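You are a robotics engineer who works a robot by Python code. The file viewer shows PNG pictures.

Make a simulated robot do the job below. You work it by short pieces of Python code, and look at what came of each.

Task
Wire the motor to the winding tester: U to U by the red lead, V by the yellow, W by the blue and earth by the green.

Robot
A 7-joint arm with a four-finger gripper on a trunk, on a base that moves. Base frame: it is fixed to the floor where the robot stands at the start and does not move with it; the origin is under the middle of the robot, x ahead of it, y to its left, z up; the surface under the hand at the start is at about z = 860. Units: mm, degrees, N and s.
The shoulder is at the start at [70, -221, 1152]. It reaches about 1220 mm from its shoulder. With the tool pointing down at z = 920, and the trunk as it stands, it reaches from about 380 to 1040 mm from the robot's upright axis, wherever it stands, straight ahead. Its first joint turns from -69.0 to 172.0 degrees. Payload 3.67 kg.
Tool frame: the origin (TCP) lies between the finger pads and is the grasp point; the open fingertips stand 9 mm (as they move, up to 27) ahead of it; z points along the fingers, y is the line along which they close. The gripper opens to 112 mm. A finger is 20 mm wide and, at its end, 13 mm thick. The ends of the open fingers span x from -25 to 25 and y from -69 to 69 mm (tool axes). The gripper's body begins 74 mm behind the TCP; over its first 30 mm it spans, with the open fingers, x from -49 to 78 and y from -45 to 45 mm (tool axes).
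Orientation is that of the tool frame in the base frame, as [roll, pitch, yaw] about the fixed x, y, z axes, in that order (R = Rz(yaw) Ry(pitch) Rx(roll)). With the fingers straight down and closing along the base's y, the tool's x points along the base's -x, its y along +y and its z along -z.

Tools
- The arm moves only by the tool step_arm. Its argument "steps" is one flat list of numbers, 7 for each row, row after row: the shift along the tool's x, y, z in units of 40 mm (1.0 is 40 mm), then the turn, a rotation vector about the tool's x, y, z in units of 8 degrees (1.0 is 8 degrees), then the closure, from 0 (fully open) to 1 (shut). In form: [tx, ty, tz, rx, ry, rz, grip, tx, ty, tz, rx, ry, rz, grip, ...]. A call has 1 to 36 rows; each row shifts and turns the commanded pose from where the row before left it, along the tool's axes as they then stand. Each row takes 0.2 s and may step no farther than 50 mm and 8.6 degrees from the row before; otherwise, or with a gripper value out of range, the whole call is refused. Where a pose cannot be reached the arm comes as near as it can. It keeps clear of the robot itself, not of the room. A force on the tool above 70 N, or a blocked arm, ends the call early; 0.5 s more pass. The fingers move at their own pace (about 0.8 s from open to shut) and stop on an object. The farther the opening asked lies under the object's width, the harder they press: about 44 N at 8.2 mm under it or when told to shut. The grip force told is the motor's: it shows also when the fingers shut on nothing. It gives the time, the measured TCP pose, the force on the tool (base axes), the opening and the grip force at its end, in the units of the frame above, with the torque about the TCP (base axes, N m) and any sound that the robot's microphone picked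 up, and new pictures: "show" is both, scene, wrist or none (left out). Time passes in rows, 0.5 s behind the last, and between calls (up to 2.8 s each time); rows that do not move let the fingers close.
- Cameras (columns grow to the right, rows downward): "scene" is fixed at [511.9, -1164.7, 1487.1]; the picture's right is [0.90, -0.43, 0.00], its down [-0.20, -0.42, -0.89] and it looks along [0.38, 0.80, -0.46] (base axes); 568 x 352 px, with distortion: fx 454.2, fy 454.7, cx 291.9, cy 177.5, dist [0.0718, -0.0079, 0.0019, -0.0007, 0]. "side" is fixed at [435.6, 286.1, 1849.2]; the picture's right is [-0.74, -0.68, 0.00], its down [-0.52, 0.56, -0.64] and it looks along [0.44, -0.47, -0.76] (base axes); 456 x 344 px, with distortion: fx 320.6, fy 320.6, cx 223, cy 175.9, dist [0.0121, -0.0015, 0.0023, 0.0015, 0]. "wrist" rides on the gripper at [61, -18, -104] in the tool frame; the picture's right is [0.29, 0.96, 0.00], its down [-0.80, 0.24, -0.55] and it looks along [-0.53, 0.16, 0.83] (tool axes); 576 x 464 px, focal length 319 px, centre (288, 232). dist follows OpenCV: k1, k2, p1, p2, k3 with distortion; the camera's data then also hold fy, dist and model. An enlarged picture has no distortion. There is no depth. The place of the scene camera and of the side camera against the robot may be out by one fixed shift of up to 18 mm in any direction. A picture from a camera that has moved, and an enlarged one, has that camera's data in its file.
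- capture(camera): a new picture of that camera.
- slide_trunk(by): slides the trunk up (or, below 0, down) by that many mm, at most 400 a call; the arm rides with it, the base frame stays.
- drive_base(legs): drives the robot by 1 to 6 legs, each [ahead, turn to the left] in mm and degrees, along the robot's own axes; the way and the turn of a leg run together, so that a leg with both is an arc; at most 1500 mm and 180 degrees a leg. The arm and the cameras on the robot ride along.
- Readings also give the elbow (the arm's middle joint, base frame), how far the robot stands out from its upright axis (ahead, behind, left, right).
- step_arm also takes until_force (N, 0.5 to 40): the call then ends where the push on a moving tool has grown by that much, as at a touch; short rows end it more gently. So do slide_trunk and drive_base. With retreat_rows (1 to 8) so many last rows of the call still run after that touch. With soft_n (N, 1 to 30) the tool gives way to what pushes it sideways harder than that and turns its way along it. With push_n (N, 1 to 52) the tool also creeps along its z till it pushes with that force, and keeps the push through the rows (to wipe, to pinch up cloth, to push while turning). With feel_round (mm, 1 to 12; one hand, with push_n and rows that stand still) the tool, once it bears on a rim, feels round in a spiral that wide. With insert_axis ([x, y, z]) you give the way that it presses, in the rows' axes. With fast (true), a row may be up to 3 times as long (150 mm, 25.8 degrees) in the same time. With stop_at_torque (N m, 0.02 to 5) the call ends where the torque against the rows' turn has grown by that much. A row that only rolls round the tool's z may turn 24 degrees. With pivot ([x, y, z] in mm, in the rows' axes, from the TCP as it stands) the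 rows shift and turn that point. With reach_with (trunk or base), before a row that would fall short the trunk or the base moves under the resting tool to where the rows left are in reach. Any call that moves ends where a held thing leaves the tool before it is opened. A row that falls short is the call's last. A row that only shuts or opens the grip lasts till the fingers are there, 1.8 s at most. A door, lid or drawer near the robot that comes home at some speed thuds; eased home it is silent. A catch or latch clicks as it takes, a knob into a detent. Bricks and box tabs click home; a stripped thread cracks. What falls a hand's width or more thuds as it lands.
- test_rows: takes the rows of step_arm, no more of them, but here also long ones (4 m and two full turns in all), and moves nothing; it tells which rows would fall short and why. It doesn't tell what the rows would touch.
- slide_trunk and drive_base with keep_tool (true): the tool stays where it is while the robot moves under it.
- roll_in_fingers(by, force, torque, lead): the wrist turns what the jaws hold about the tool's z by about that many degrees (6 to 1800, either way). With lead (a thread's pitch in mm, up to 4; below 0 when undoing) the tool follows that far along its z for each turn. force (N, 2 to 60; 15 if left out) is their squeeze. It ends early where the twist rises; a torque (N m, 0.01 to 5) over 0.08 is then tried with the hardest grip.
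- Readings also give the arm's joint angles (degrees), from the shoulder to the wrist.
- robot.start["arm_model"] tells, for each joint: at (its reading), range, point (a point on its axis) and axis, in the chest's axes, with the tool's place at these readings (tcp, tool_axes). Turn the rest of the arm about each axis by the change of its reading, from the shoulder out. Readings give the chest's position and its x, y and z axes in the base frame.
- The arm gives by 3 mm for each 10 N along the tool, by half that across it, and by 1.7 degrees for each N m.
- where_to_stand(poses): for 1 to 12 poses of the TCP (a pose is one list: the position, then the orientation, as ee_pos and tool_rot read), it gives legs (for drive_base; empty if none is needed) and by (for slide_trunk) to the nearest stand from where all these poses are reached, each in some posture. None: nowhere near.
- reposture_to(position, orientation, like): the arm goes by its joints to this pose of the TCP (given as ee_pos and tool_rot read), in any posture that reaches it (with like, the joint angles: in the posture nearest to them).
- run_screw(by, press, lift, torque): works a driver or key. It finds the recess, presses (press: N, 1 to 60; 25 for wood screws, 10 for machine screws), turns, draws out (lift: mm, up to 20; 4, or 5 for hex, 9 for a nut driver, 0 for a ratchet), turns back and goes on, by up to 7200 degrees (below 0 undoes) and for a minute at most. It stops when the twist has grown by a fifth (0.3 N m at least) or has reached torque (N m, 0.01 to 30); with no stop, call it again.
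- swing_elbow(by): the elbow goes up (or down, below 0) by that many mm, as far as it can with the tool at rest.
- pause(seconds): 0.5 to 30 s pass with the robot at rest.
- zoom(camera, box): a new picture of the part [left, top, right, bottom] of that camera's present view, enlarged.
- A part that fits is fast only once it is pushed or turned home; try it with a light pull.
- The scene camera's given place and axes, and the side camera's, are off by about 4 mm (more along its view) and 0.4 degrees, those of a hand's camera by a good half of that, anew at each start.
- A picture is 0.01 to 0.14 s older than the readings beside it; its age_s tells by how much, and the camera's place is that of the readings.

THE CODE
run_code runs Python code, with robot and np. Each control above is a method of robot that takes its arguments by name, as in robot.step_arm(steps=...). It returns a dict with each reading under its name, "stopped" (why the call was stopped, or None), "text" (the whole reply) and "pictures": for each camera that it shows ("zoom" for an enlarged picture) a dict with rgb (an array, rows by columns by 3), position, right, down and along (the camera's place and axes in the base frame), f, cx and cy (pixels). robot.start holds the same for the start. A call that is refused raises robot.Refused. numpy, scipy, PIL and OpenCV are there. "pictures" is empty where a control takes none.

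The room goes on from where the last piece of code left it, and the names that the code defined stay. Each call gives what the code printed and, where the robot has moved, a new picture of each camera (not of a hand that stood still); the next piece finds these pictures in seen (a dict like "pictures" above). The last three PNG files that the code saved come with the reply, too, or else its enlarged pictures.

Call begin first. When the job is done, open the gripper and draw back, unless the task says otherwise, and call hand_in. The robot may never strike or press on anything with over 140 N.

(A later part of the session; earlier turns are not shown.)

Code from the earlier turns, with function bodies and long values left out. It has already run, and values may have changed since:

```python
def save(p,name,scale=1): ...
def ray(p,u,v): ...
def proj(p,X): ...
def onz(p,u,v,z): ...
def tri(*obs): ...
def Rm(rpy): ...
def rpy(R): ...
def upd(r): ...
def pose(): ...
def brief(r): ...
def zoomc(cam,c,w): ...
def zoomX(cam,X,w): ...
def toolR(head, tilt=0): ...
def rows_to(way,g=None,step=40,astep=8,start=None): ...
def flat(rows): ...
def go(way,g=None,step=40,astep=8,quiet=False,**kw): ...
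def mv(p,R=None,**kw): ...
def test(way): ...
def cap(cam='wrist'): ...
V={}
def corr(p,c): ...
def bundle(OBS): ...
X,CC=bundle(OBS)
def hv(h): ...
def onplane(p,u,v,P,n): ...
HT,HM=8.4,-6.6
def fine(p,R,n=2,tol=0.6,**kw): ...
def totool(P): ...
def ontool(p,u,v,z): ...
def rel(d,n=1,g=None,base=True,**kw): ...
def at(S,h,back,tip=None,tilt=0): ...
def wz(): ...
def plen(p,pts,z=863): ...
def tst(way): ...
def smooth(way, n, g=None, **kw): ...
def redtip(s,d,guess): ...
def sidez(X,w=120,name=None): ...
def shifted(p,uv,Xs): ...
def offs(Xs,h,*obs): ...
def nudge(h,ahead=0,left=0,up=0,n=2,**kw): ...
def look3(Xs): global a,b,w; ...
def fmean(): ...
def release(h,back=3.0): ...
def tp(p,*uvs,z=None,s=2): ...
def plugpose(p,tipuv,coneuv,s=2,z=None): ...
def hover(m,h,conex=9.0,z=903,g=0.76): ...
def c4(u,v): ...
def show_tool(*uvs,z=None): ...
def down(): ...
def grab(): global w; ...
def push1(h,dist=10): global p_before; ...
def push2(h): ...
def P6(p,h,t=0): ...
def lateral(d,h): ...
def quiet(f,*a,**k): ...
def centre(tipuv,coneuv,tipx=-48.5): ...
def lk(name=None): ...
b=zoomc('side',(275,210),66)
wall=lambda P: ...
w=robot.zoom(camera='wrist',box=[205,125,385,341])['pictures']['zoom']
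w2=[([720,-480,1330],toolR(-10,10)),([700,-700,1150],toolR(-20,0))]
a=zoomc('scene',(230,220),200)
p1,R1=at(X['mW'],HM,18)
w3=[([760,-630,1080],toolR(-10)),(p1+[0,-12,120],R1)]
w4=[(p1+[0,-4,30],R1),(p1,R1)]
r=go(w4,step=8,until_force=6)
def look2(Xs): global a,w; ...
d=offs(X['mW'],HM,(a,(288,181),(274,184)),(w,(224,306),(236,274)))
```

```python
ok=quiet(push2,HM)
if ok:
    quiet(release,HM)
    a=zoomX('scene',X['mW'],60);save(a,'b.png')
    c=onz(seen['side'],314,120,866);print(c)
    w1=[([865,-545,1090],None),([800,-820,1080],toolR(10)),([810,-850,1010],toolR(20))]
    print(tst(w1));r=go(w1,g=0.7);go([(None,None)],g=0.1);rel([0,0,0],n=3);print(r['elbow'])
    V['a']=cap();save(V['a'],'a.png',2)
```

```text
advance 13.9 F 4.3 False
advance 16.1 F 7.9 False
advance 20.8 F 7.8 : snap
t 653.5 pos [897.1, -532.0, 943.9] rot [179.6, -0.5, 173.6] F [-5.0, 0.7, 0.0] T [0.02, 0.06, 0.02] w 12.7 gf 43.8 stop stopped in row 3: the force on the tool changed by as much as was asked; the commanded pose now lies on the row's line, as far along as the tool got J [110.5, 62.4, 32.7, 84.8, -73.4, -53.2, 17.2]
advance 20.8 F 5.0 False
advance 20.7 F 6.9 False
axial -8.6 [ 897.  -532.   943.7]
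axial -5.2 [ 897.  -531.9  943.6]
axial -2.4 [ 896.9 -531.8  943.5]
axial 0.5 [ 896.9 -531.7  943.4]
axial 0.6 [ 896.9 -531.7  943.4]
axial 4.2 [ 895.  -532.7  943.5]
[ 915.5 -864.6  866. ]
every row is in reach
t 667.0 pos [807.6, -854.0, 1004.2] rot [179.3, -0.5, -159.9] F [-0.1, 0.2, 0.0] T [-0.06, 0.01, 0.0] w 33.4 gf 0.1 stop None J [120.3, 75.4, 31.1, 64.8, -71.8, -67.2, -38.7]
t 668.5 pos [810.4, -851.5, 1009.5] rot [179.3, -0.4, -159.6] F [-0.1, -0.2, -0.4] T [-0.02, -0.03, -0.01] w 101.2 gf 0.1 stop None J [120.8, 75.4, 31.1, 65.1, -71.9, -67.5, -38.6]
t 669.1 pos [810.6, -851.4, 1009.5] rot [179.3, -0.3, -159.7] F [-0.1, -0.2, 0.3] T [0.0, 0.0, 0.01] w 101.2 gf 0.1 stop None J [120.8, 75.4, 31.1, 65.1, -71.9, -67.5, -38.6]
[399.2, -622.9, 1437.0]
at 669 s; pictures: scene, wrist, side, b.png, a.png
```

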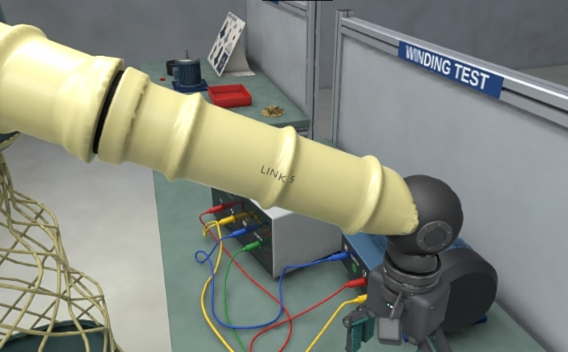

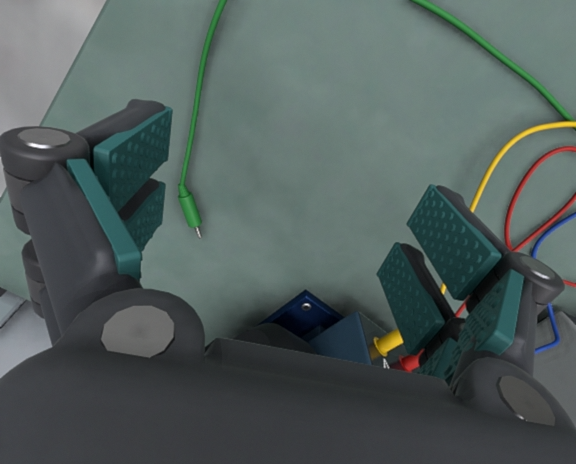

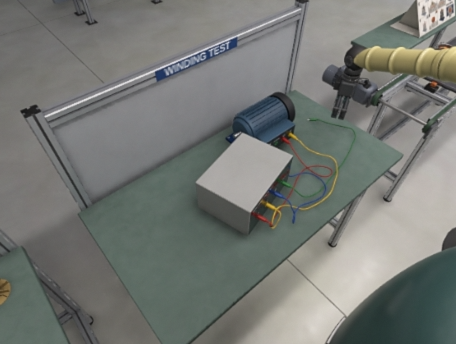

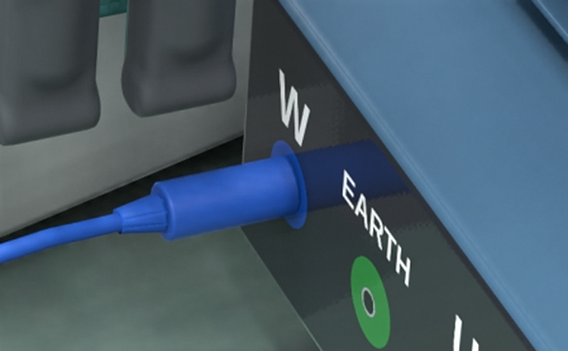

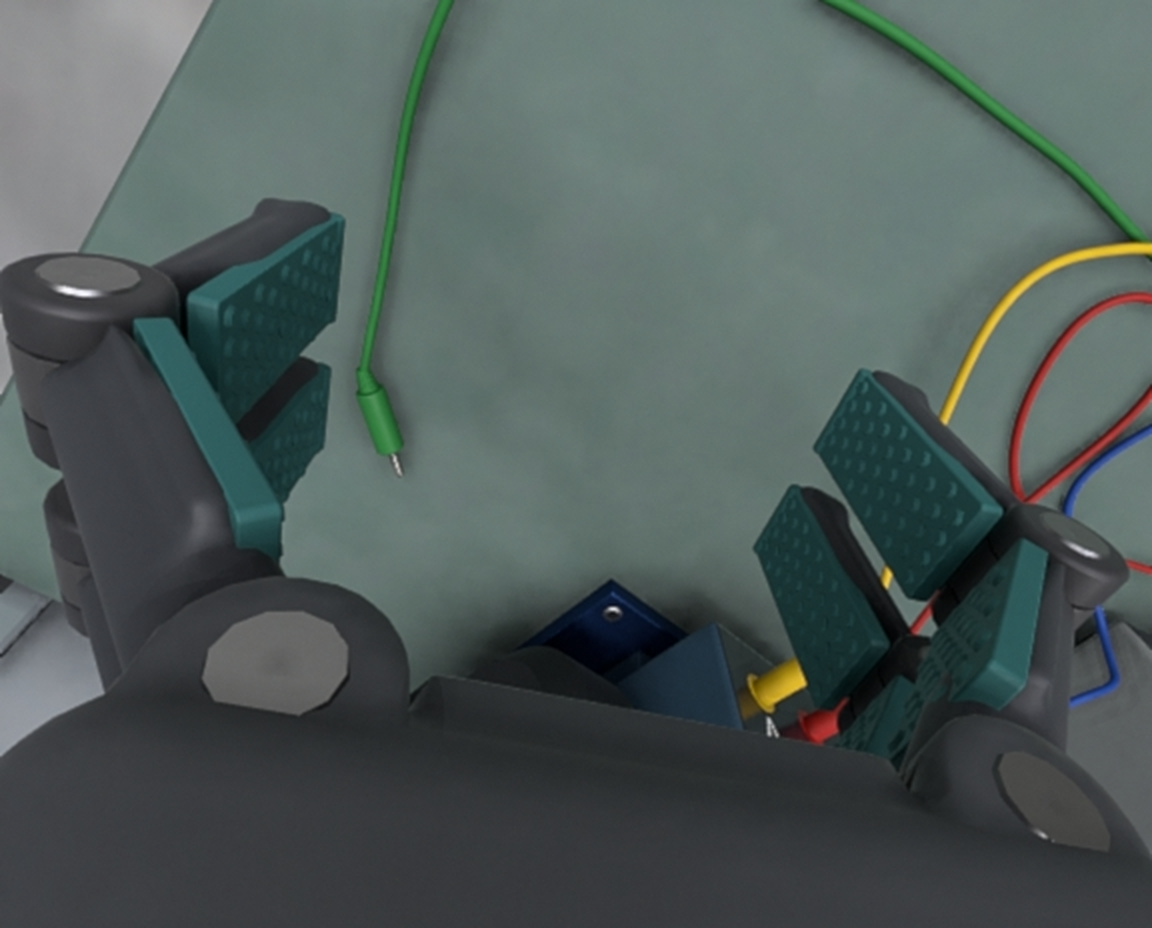

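```python
m,h=plugpose(V['a'],(401,477),(365,371))
print(tp(V['a'],(612,580),z=872))
pg=m+hv(h)*(6-27.5)
w1=[([pg[0]-5,pg[1]-5,1000],toolR(h)),([pg[0],pg[1],930],None)];print(tst(w1+[([pg[0],pg[1],885],None)]))
go([(None,None)],g=0.66);go(w1,step=20);rel([0,0,0],n=3)
quiet(hover,m,h,conex=6.5,g=0.68)
```

```text
mid [ 924.2 -872.2  868. ] len 54.8 head 44.2
[array([ 933.8, -734.6,  872. ])]
would fall short: row 1, 2, 3 (row 1: the arm is stretched; short by 12.0 mm and 3.0 degrees; the last pose is in reach with the t
t 669.9 pos [810.4, -851.8, 1010.0] rot [179.4, -0.6, -159.9] F [-0.1, -0.5, 0.4] T [-0.02, 0.02, -0.01] w 38.3 gf 0.5 stop None J [120.9, 75.3, 30.9, 65.1, -72.1, -67.5, -38.2]
t: 671.7
ee_pos: [898.2, -884.3, 1002.1]
tool_rot: [179.3, 0.3, -137.8]
wrist_force: [-0.1, -0.1, -0.8]
ft_torque: [-0.01, 0.01, -0.03]
grip_width: 38.3
grasp_force: 0.2
joint angles: [100.6, 61.1, 38.1, 39.5, -53.4, -68.3, -73.7]
elbow: [529.4, -569.2, 1407.7]
out of reach, approached as far as the arm can: row 6 (row 6: the arm is stretched; short by 11.0 mm and 3.0 degrees)
joints allow a turn about the tool's z of: [260.0, -80.0]
trunk travel left (down, up): [-834.0, 6.0]
robot x, y, heading: [196.2, 100.7, -0.8]
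stands out: [780.0, 280.0, 301.0, 1056.0]
chest position: [196.3, 44.9, 1390.5]
chest axes: [[0.9999, -0.0153, -0.0002], [0.0153, 0.9991, 0.0405], [-0.0004, -0.0405, 0.9992]]
t 671.7 pos [898.2, -884.3, 1002.1] rot [179.3, 0.3, -137.8] F [-0.1, -0.1, -0.8] T [-0.01, 0.01, -0.03] w 38.3 gf 0.2 stop None J [100.6, 61.1, 38.1, 39.5, -53.4, -68.3, -73.7]
t 673.0 pos [896.8, -886.9, 1001.3] rot [179.3, 0.6, -138.1] F [-0.2, 0.2, 0.6] T [0.01, 0.0, 0.05] w 38.3 gf 0.1 stop None J [99.5, 60.8, 38.6, 37.9, -52.3, -68.5, -74.8]
at 676 s; pictures: scene, wrist, side, a.png
```

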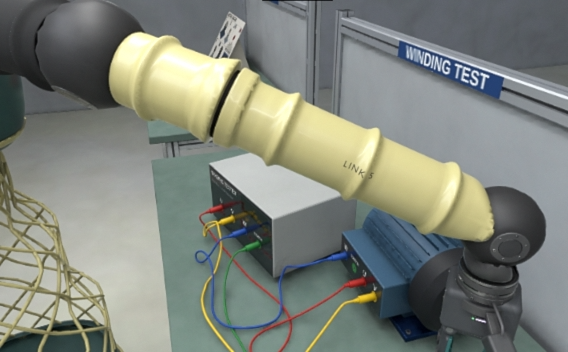

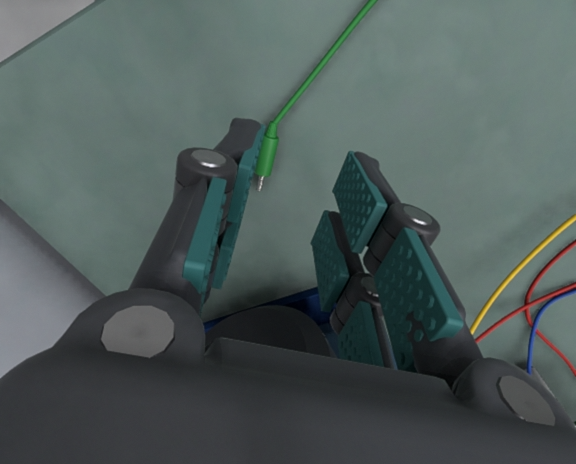

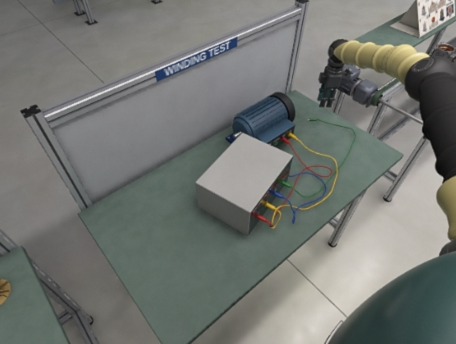

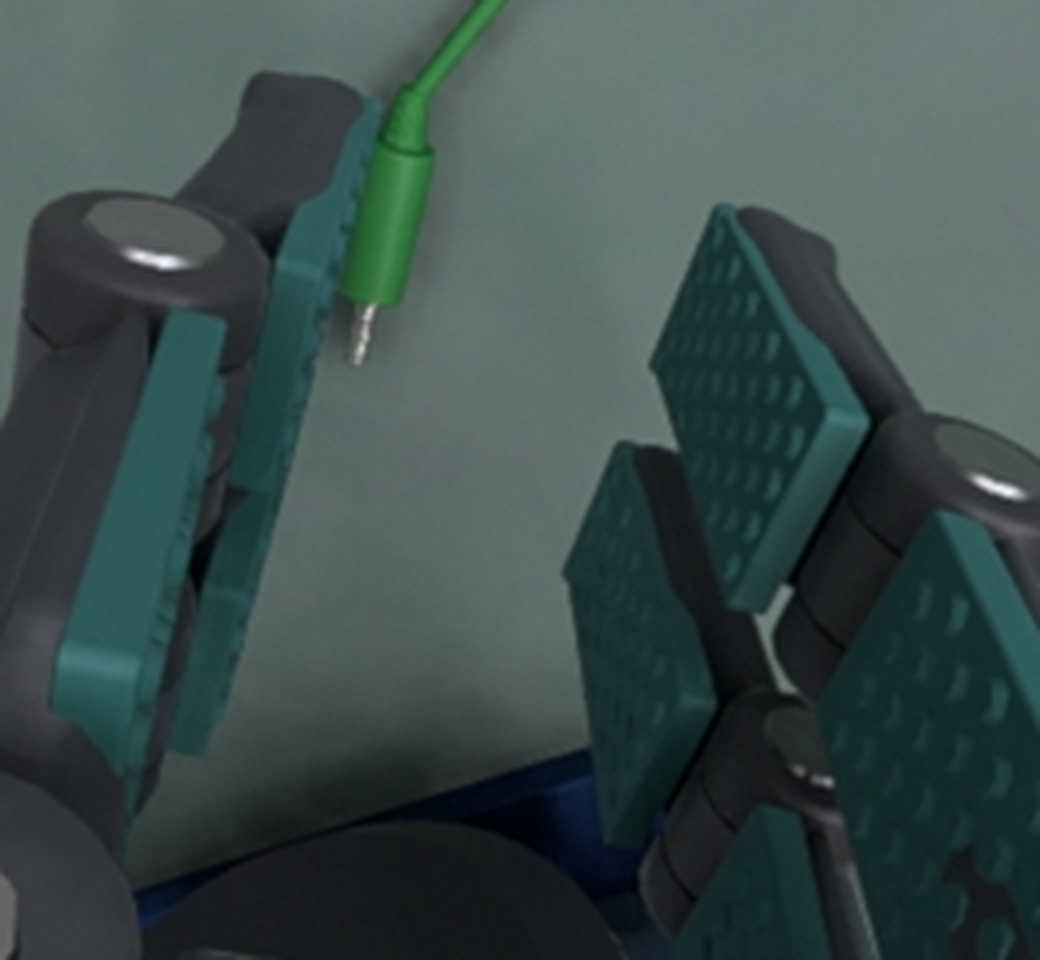

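```python
w1=[([800,-780,1100],toolR(20)),([740,-500,1200],toolR(0))];print(tst(w1))
go(w1,step=30);rel([0,0,0],n=3)
r=upd(robot.drive_base(legs=[[-200,0],[0,-35],[260,0],[0,35]]));print(r['text'])
r=upd(robot.slide_trunk(by=-80));brief(r)
w1=[([pg[0]-30,pg[1]-10,1080],toolR(h)),([pg[0],pg[1],1000],toolR(h)),([pg[0],pg[1],930],None)];print(tst(w1+[([pg[0],pg[1],885],None)]))
```

```text
every row is in reach
t 681.1 pos [738.1, -503.7, 1186.0] rot [-179.1, 0.4, 179.8] F [-0.3, 0.8, 0.8] T [-0.02, -0.01, -0.02] w 35.6 gf 0.0 stop None J [142.6, 91.6, 41.6, 115.4, -90.9, -94.6, 23.5]
t 682.7 pos [738.2, -498.6, 1189.0] rot [-179.1, 0.4, 179.8] F [0.3, -1.0, 0.5] T [-0.04, -0.03, 0.02] w 35.6 gf 0.1 stop None J [142.6, 91.7, 41.6, 115.1, -90.7, -94.5, 23.2]
t: 689.7
ee_pos: [747.5, -649.3, 1185.9]
tool_rot: [-179.4, 0.5, 179.9]
wrist_force: [-0.7, 0.6, 0.8]
ft_torque: [-0.05, -0.02, 0.04]
grip_width: 35.6
grasp_force: 0.0
joint angles: [142.6, 91.7, 41.6, 115.4, -90.7, -94.5, 23.6]
elbow: [295.2, -787.1, 1377.9]
trunk travel left (down, up): [-835.0, 5.0]
robot x, y, heading: [204.3, -42.0, -0.6]
stands out: [601.0, 280.0, 300.0, 839.0]
chest position: [203.8, -61.6, 1387.4]
chest axes: [[0.9999, -0.0115, 0.0], [0.0115, 0.9998, 0.0131], [-0.0002, -0.0131, 0.9999]]
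t 691.3 pos [748.7, -646.5, 1106.8] rot [-179.3, 0.5, -180.0] F [-0.9, 0.2, -0.3] T [-0.02, -0.01, -0.01] w 35.6 gf 0.1 stop None J [144.6, 92.2, 39.5, 114.7, -91.0, -94.4, 22.6]
every row is in reach
at 691 s; pictures: scene, wrist, side
```

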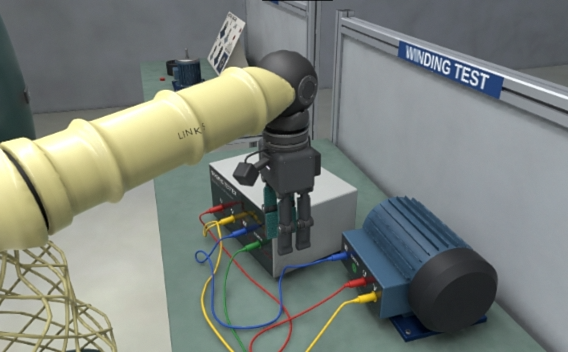

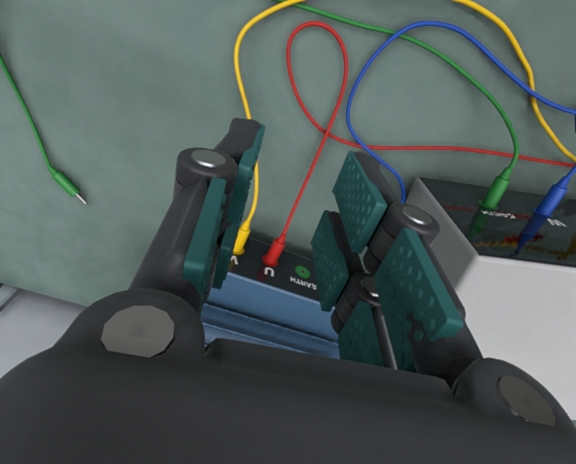

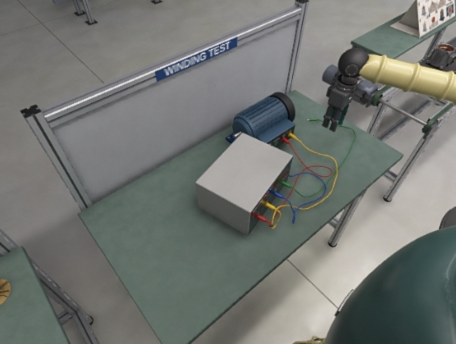

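```python
r=go(w1[:2]+[([pg[0],pg[1],945],None)],g=0.6,step=25);rel([0,0,0],n=4);print(r['elbow'])
V['a']=cap();save(V['a'],'a.png',2)
```

```text
t 696.4 pos [910.0, -880.2, 948.2] rot [179.8, -0.2, -135.8] F [-0.6, -0.5, -0.4] T [0.0, -0.02, -0.01] w 44.7 gf 0.0 stop None J [112.8, 67.6, 37.7, 66.0, -69.2, -66.0, -54.7]
t 697.2 pos [909.7, -880.4, 948.1] rot [179.8, -0.2, -135.8] F [0.6, 0.5, 0.6] T [-0.01, -0.01, 0.02] w 44.7 gf 0.0 stop None J [112.5, 67.5, 37.7, 65.7, -69.0, -66.0, -54.9]
[478.3, -741.0, 1365.3]
at 697 s; pictures: scene, wrist, side, a.png
```

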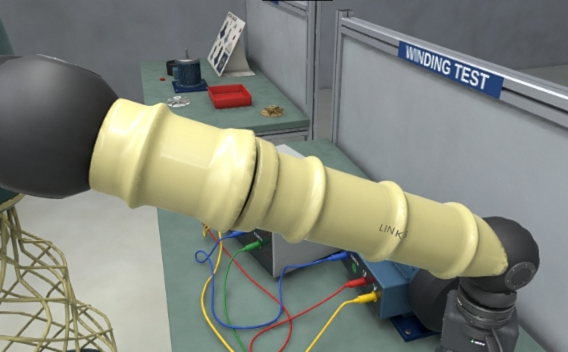

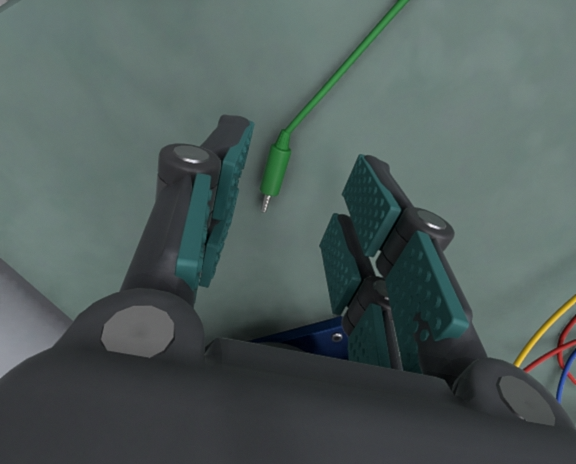

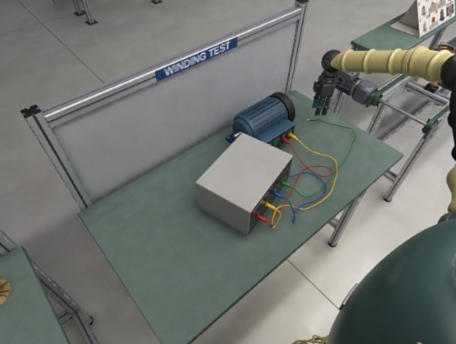

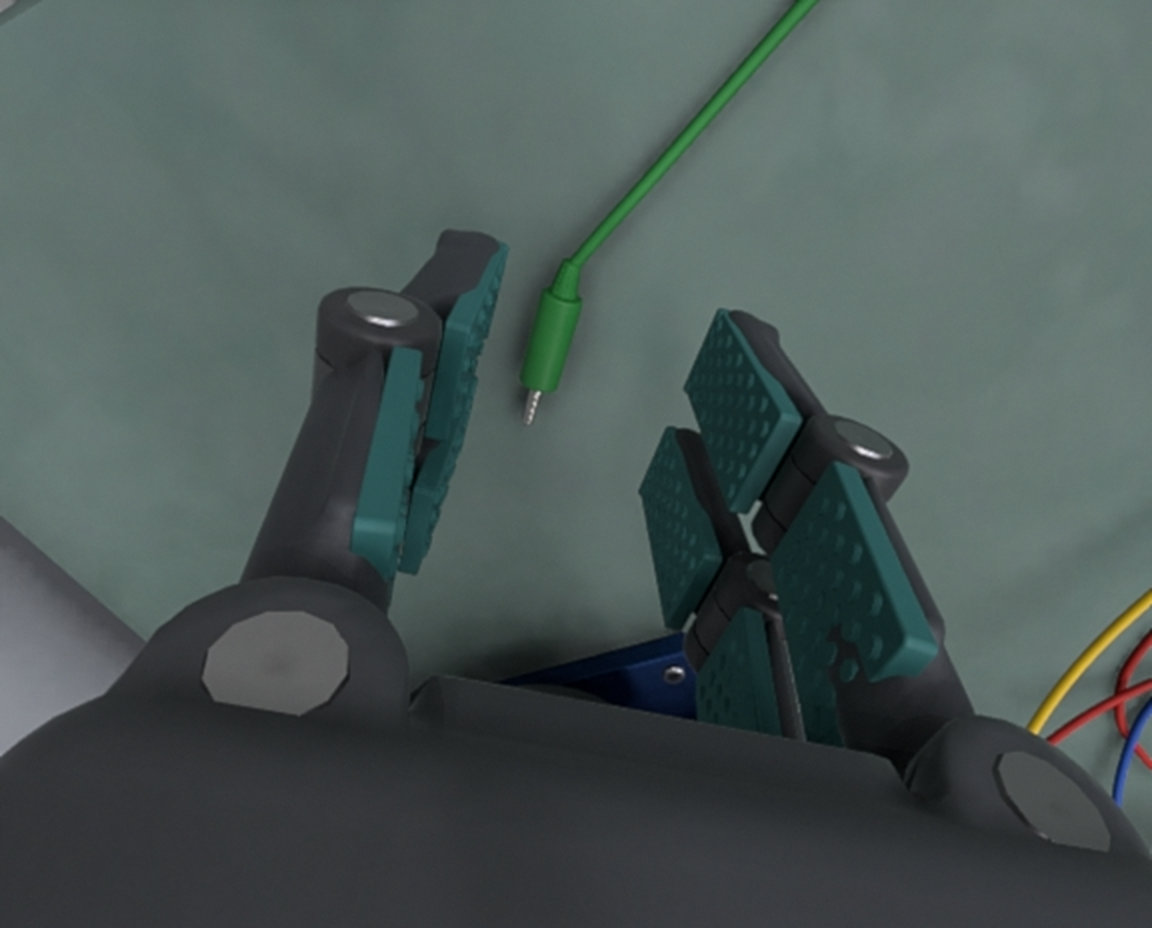

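```python
m,h=plugpose(V['a'],(527,424),(571,263))
quiet(hover,m,h,conex=5.5,g=0.7)
```

```text
mid [ 923.1 -873.1  868. ] len 54.7 head 45.4
at 701 s; pictures: scene, wrist, side, a.png
```

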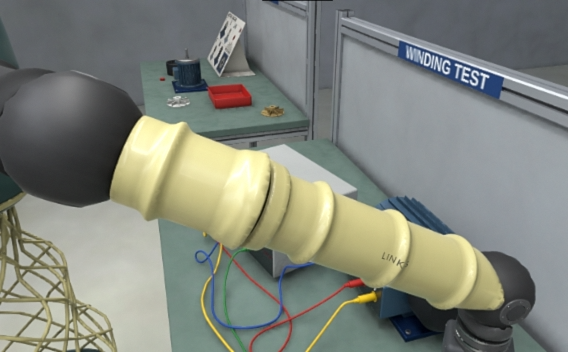

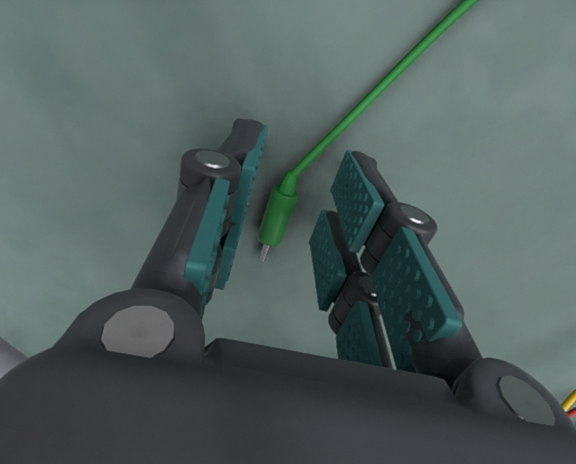

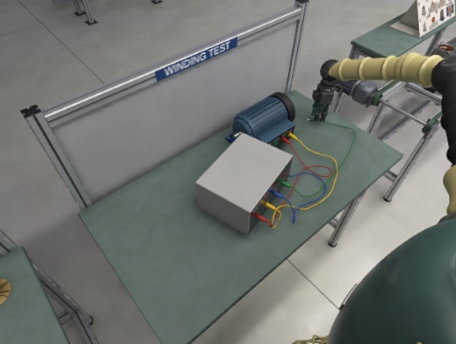

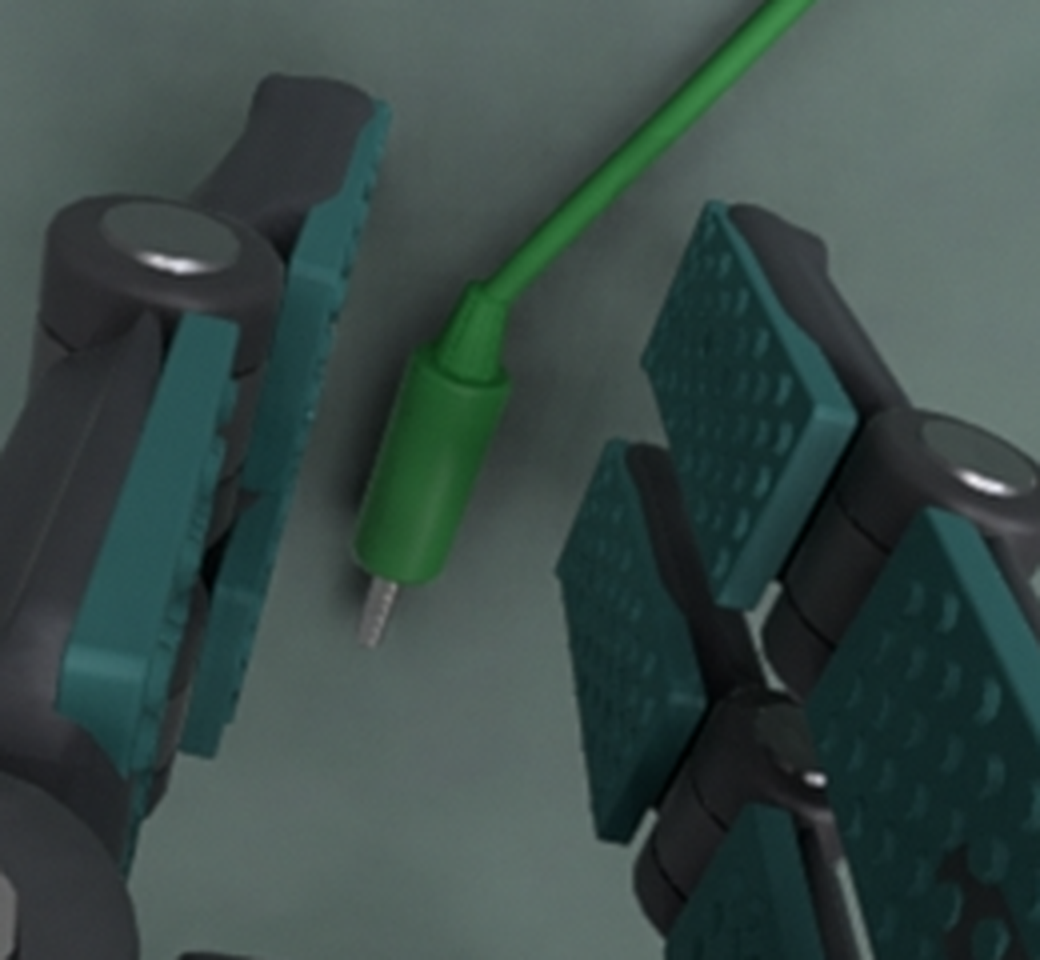

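```python
centre((372,638),(490,292),tipx=-49.5);quiet(down);rel([0,0,0.5]);r=grab()
TIP=np.array([-49.5,0,22.0])
p1,R1=at(X['mE'],HM,20)
w3=[([850,-860,1020],toolR(35)),([790,-700,1070],toolR(10)),([800,-590,1050],toolR(HM)),(p1+[0,0,60],R1)]
print(tst(w3+[(p1,R1)]));r=smooth(w3,32);rel([0,0,0],n=4)
fine(p1+[0,0,50],R1,n=1)
w=robot.zoom(camera='wrist',box=[120,120,460,360])['pictures']['zoom']
```

```text
tip [-47.4  -0.4  34.4] cone [ 6.   0.2 34.4] skew -0.688352544652593
t 701.6 pos [905.5, -889.4, 903.4] rot [179.8, 0.0, -134.2] F [-0.6, -0.6, -0.3] T [0.0, 0.02, -0.02] w 33.5 gf 0.1 stop None J [107.5, 66.1, 37.4, 62.8, -65.6, -62.0, -59.0]
t 704.6 pos [907.4, -889.9, 887.3] rot [180.0, 0.0, -134.0] F [0.1, -0.2, 0.3] T [0.02, 0.03, 0.02] w 33.5 gf 0.1 stop stopped in row 8: the force on the tool changed by as much as was asked; the commanded pose now lies on the row's line, as far along as the tool got J [103.3, 65.6, 39.7, 60.8, -64.8, -60.5, -60.3]
t 706.4 pos [906.6, -889.9, 889.0] rot [180.0, 0.0, -134.1] F [-0.5, 0.1, 0.7] T [-0.01, 0.0, -0.01] w 33.5 gf 0.1 stop None J [104.4, 65.9, 39.2, 62.0, -65.7, -60.5, -59.2]
t 707.5 pos [906.5, -890.1, 889.4] rot [-180.0, 0.2, -134.2] F [0.3, 0.0, 0.3] T [0.0, 0.02, 0.03] w 12.8 gf 44.0 stop None J [104.4, 66.0, 39.3, 62.0, -65.6, -60.5, -59.4]
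t 708.8 pos [906.0, -889.9, 922.4] rot [-180.0, 0.2, -134.1] F [-0.2, -0.3, -0.6] T [-0.01, 0.0, 0.0] w 12.8 gf 43.4 stop None J [110.1, 67.2, 37.7, 64.2, -67.5, -63.8, -58.2]
every row is in reach
t 716.3 pos [855.8, -570.3, 1005.1] rot [180.0, -0.4, 173.3] F [-0.3, 1.6, 0.0] T [-0.02, 0.0, 0.0] w 12.8 gf 44.0 stop None J [125.4, 70.3, 37.3, 105.7, -83.6, -69.2, 35.0]
t 717.2 pos [855.8, -570.4, 1005.1] rot [180.0, -0.4, 173.3] F [0.2, -0.7, 0.3] T [0.04, -0.02, 0.0] w 12.8 gf 43.9 stop None J [125.4, 70.3, 37.3, 105.7, -83.6, -69.2, 35.0]
t 718.6 pos [854.5, -571.1, 995.0] rot [-179.9, 0.1, 173.2] F [0.1, 0.5, 0.0] T [-0.02, 0.02, -0.01] w 12.8 gf 43.8 stop None J [124.8, 70.2, 36.8, 105.9, -84.5, -67.8, 35.5]
at 719 s; pictures: scene, wrist, side, 764_zoom.png, 770_zoom.png
```

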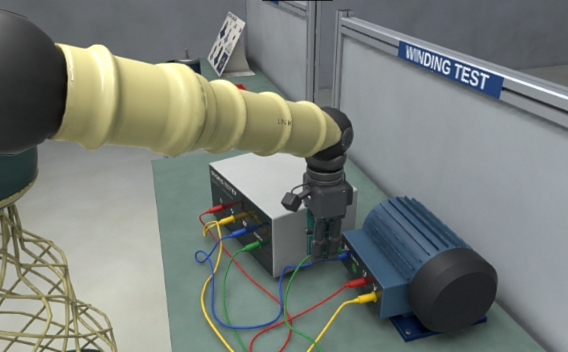

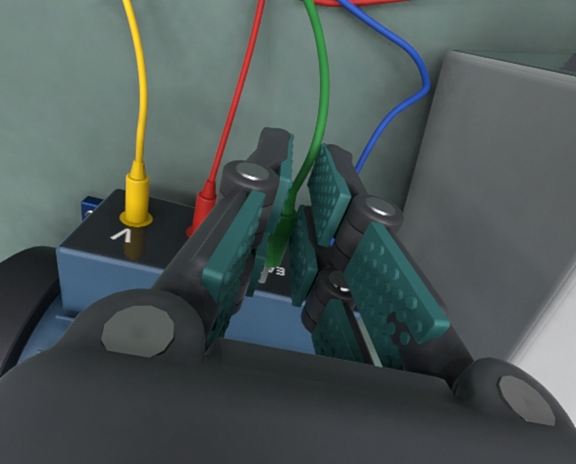

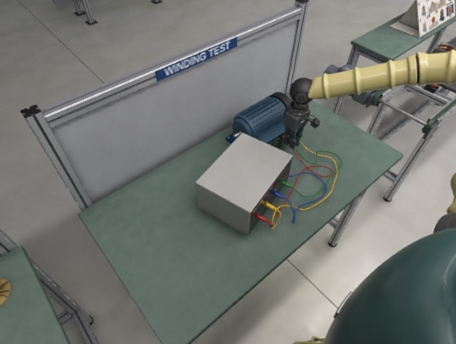

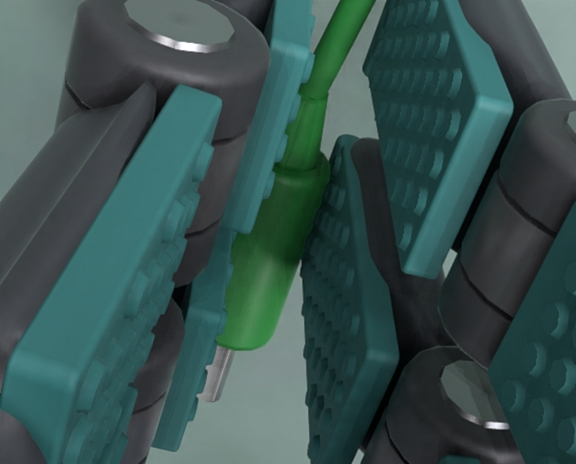

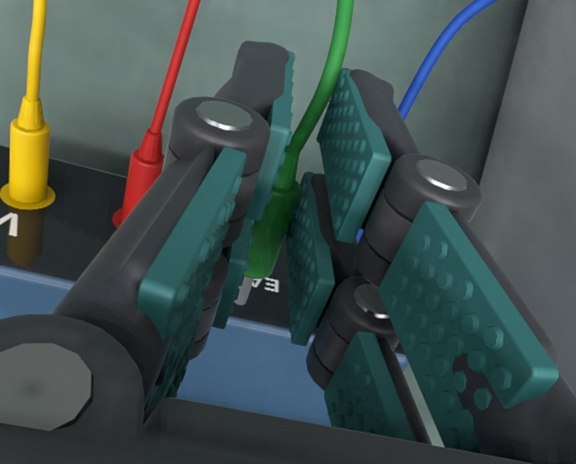

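```python
TIP=np.array([-51.5,0,22.5])
p1,R1=at(X['mE'],HM,20)
r=go([(p1,R1)],step=8,until_force=5);rel([0,0,0],n=2)
quiet(fine,*at(X['mE'],HM,10),n=1)
rel([0,0,0],n=2)
look3(X['mE'])
```

```text
t 720.9 pos [851.9, -568.7, 943.9] rot [179.8, 0.1, 173.6] F [0.3, -0.8, -0.4] T [-0.02, 0.04, 0.02] w 12.8 gf 43.8 stop None J [119.8, 69.0, 36.1, 104.9, -86.0, -62.4, 35.9]
t 721.4 pos [852.1, -569.7, 943.5] rot [179.8, 0.1, 173.6] F [0.4, -0.3, 0.4] T [0.0, -0.03, 0.04] w 12.8 gf 43.5 stop None J [119.8, 69.0, 36.0, 104.8, -85.9, -62.4, 35.7]

t 723.2 pos [861.2, -570.5, 943.6] rot [-179.7, 0.0, 173.5] F [0.4, -0.1, -0.4] T [0.01, -0.02, 0.03] w 12.8 gf 44.0 stop None J [119.4, 67.7, 36.1, 103.6, -85.2, -62.3, 35.4]
at 723 s; pictures: scene, wrist, side, 777_zoom.png, 778_zoom.png, 779_zoom.png
```

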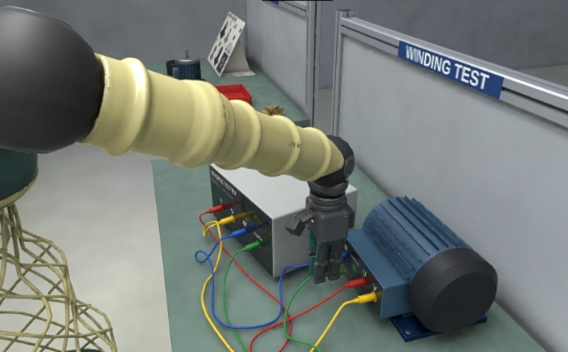

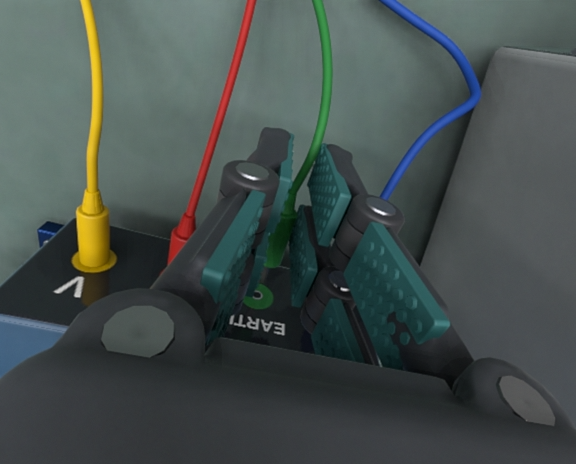

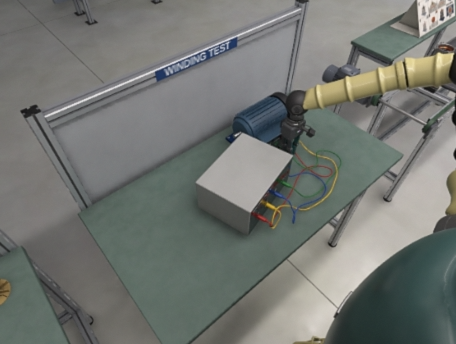

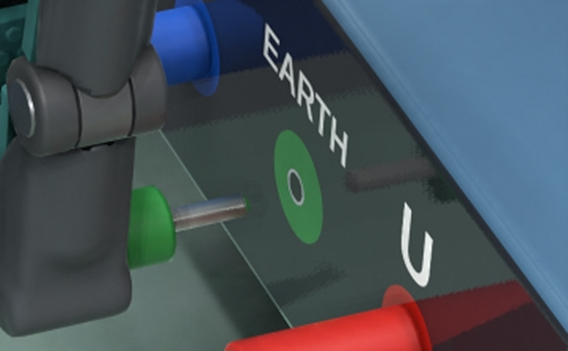

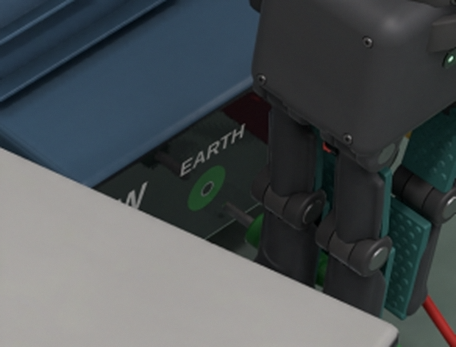

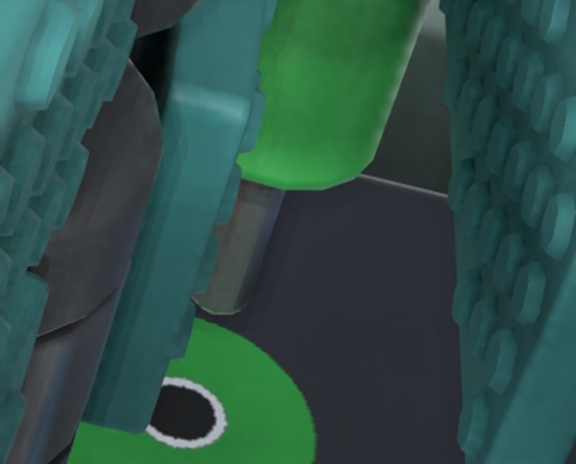

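```python
d=offs(X['mE'],HM,(a,(296,187),(246,208)),(b,(207,188),(229,207)),(w,(181,413),(220,300)))
rel(d-hv(HM)*3,n=3);rel([0,0,0],n=2)
look3(X['mE'])
```

```text
ahead,left,up: [9.8 0.3 1.5] res [0.6 1.  0.7] tip in tool [-52.8  -1.3  23.3]
t 724.3 pos [867.9, -571.0, 945.7] rot [-179.8, 0.0, 173.5] F [0.2, 0.0, 0.4] T [0.0, 0.02, 0.01] w 12.8 gf 43.9 stop None J [119.2, 67.0, 36.3, 102.6, -84.4, -62.2, 34.8]
t 724.7 pos [868.0, -571.0, 945.6] rot [-179.7, 0.0, 173.5] F [0.0, 0.0, 0.3] T [0.04, 0.01, 0.02] w 12.8 gf 43.5 stop None J [119.2, 67.0, 36.3, 102.6, -84.4, -62.2, 34.8]
at 725 s; pictures: scene, wrist, side, 783_zoom.png, 784_zoom.png, 785_zoom.png
```

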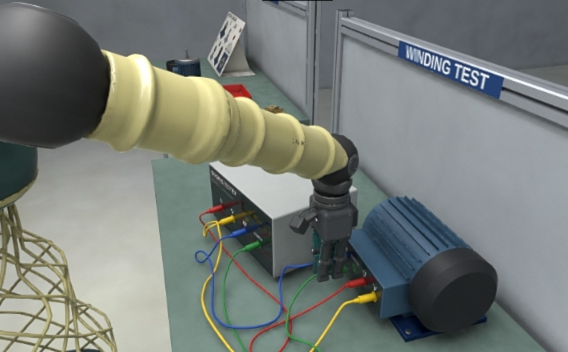

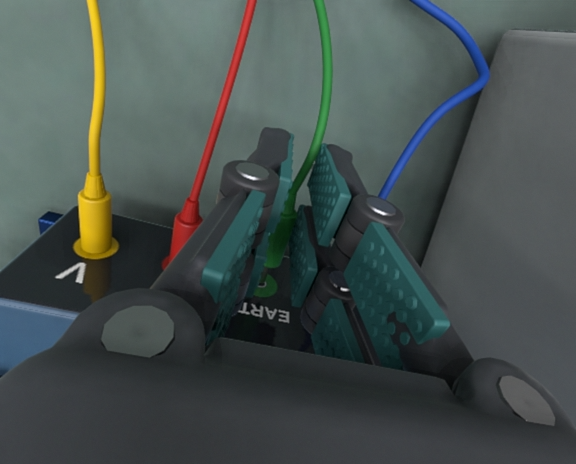

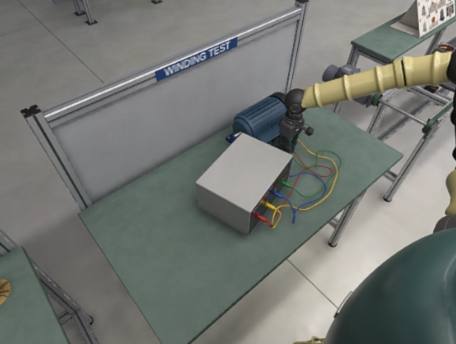

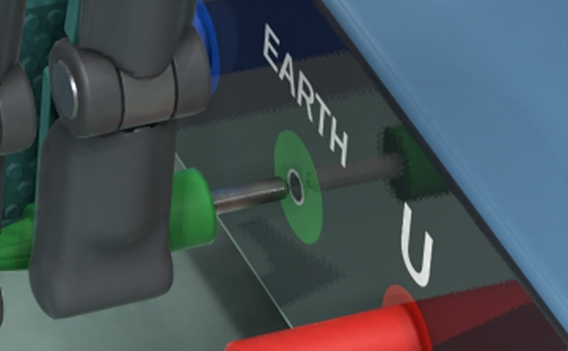

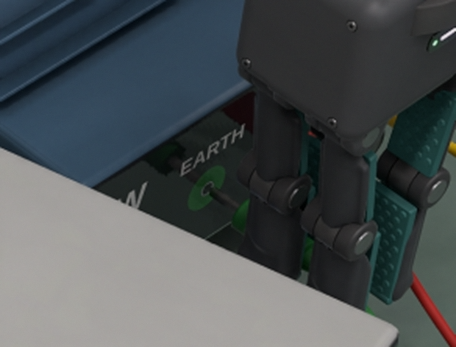

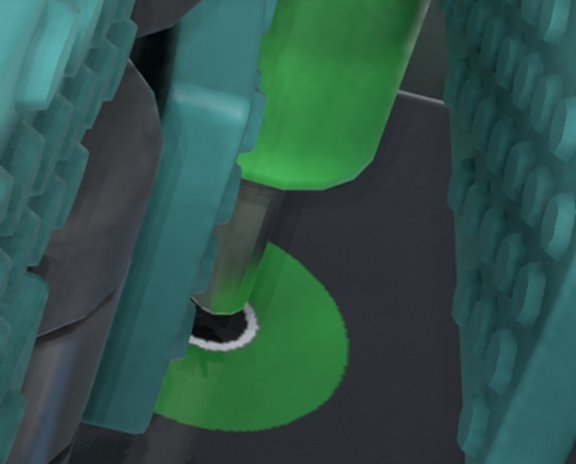

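```python
d=offs(X['mE'],HM,(a,(296,187),(285,189)),(b,(207,188),(212,193)),(w,(212,317),(220,300)))
quiet(lateral,d,HM)
push1(HM,9)
look3(X['mE'])
```

```text
ahead,left,up: [ 2.2 -0.1  0. ] res [0.2 0.7 0.5] tip in tool [-53.7  -1.1  23.9]

t 726.8 pos [876.7, -571.6, 945.0] rot [-179.8, -0.5, 173.2] F [-3.6, 0.4, -1.3] T [0.03, 0.12, 0.05] w 12.8 gf 43.9 stop None J [118.6, 65.9, 36.5, 101.2, -83.1, -62.1, 34.3]
advance 8.711305351019217 False
at 727 s; pictures: scene, wrist, side, 788_zoom.png, 789_zoom.png, 790_zoom.png
```

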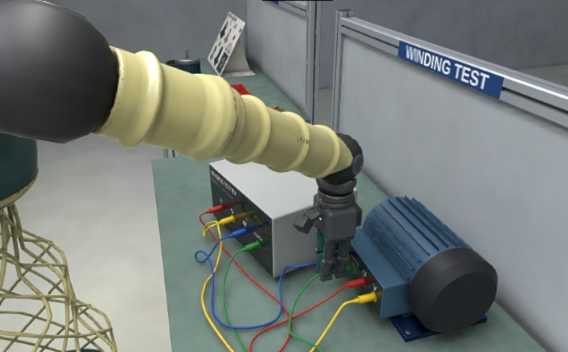

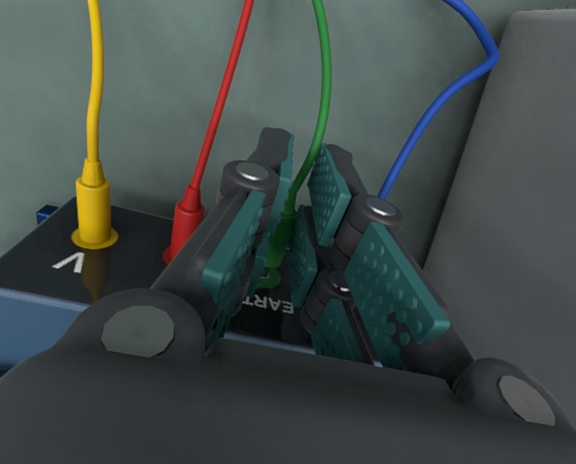

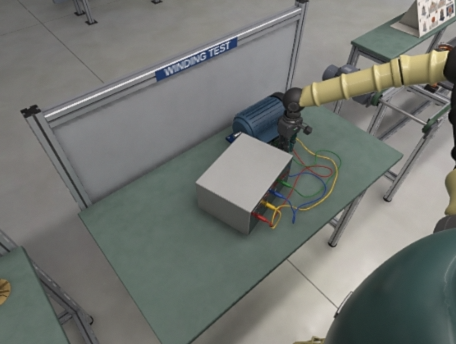

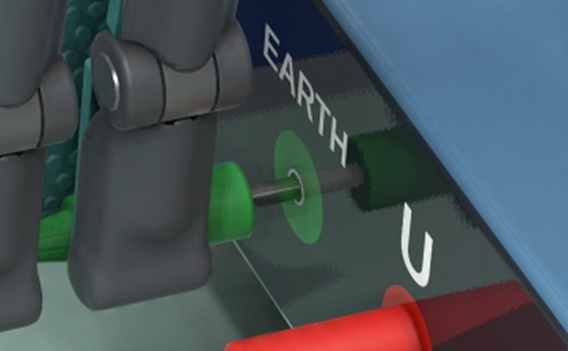

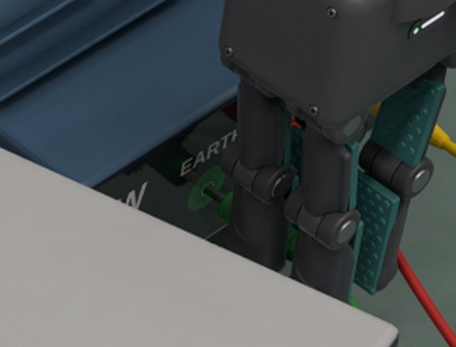

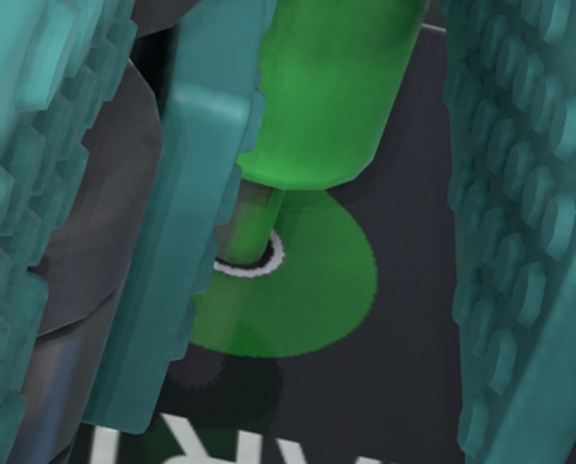

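```python
ok=quiet(push2,HM)
if ok:
    quiet(release,HM)
    go([([890,-590,1085],None)],step=20);go([(None,None)],g=0.0);rel([0,0,0],n=3)
    w=robot.zoom(camera='wrist',box=[160,60,420,270])['pictures']['zoom'];save(w,'a.png',1.7)
    a=zoomX('scene',(X['mE']+X['mU'])/2-hv(HM)*15,95);save(a,'b.png',1.7)
```

```text
advance 13.1 F 7.8 False
advance 17.5 F 8.4 : snap
advance 19.1 F 12.2 False
axial -12.8 [ 886.9 -573.4  945.8]
axial -8.7 [ 886.8 -573.3  945.5]
axial -2.1 [ 886.7 -573.4  945.3]
axial 1.2 [ 886.7 -573.4  945.3]
axial 2.2 [ 886.7 -573.4  945.3]
t 740.2 pos [892.0, -588.8, 1084.2] rot [-180.0, -0.2, 173.2] F [0.1, -0.4, 0.3] T [-0.01, -0.01, 0.01] w 24.5 gf 0.1 stop None J [129.9, 68.0, 39.3, 100.2, -78.0, -75.4, 30.3]
t 741.3 pos [892.1, -589.1, 1084.3] rot [-179.6, -0.4, 173.3] F [-0.1, -0.4, 1.0] T [-0.05, 0.01, -0.03] w 112.1 gf 0.1 stop None J [130.0, 67.7, 39.2, 100.1, -78.1, -75.6, 30.4]
t 742.0 pos [892.1, -588.9, 1084.3] rot [-179.6, -0.4, 173.3] F [0.0, -0.4, -0.2] T [-0.01, 0.0, -0.01] w 112.1 gf 0.1 stop None J [130.0, 67.7, 39.2, 100.1, -78.1, -75.6, 30.4]
at 742 s; pictures: scene, wrist, side, a.png, b.png
```

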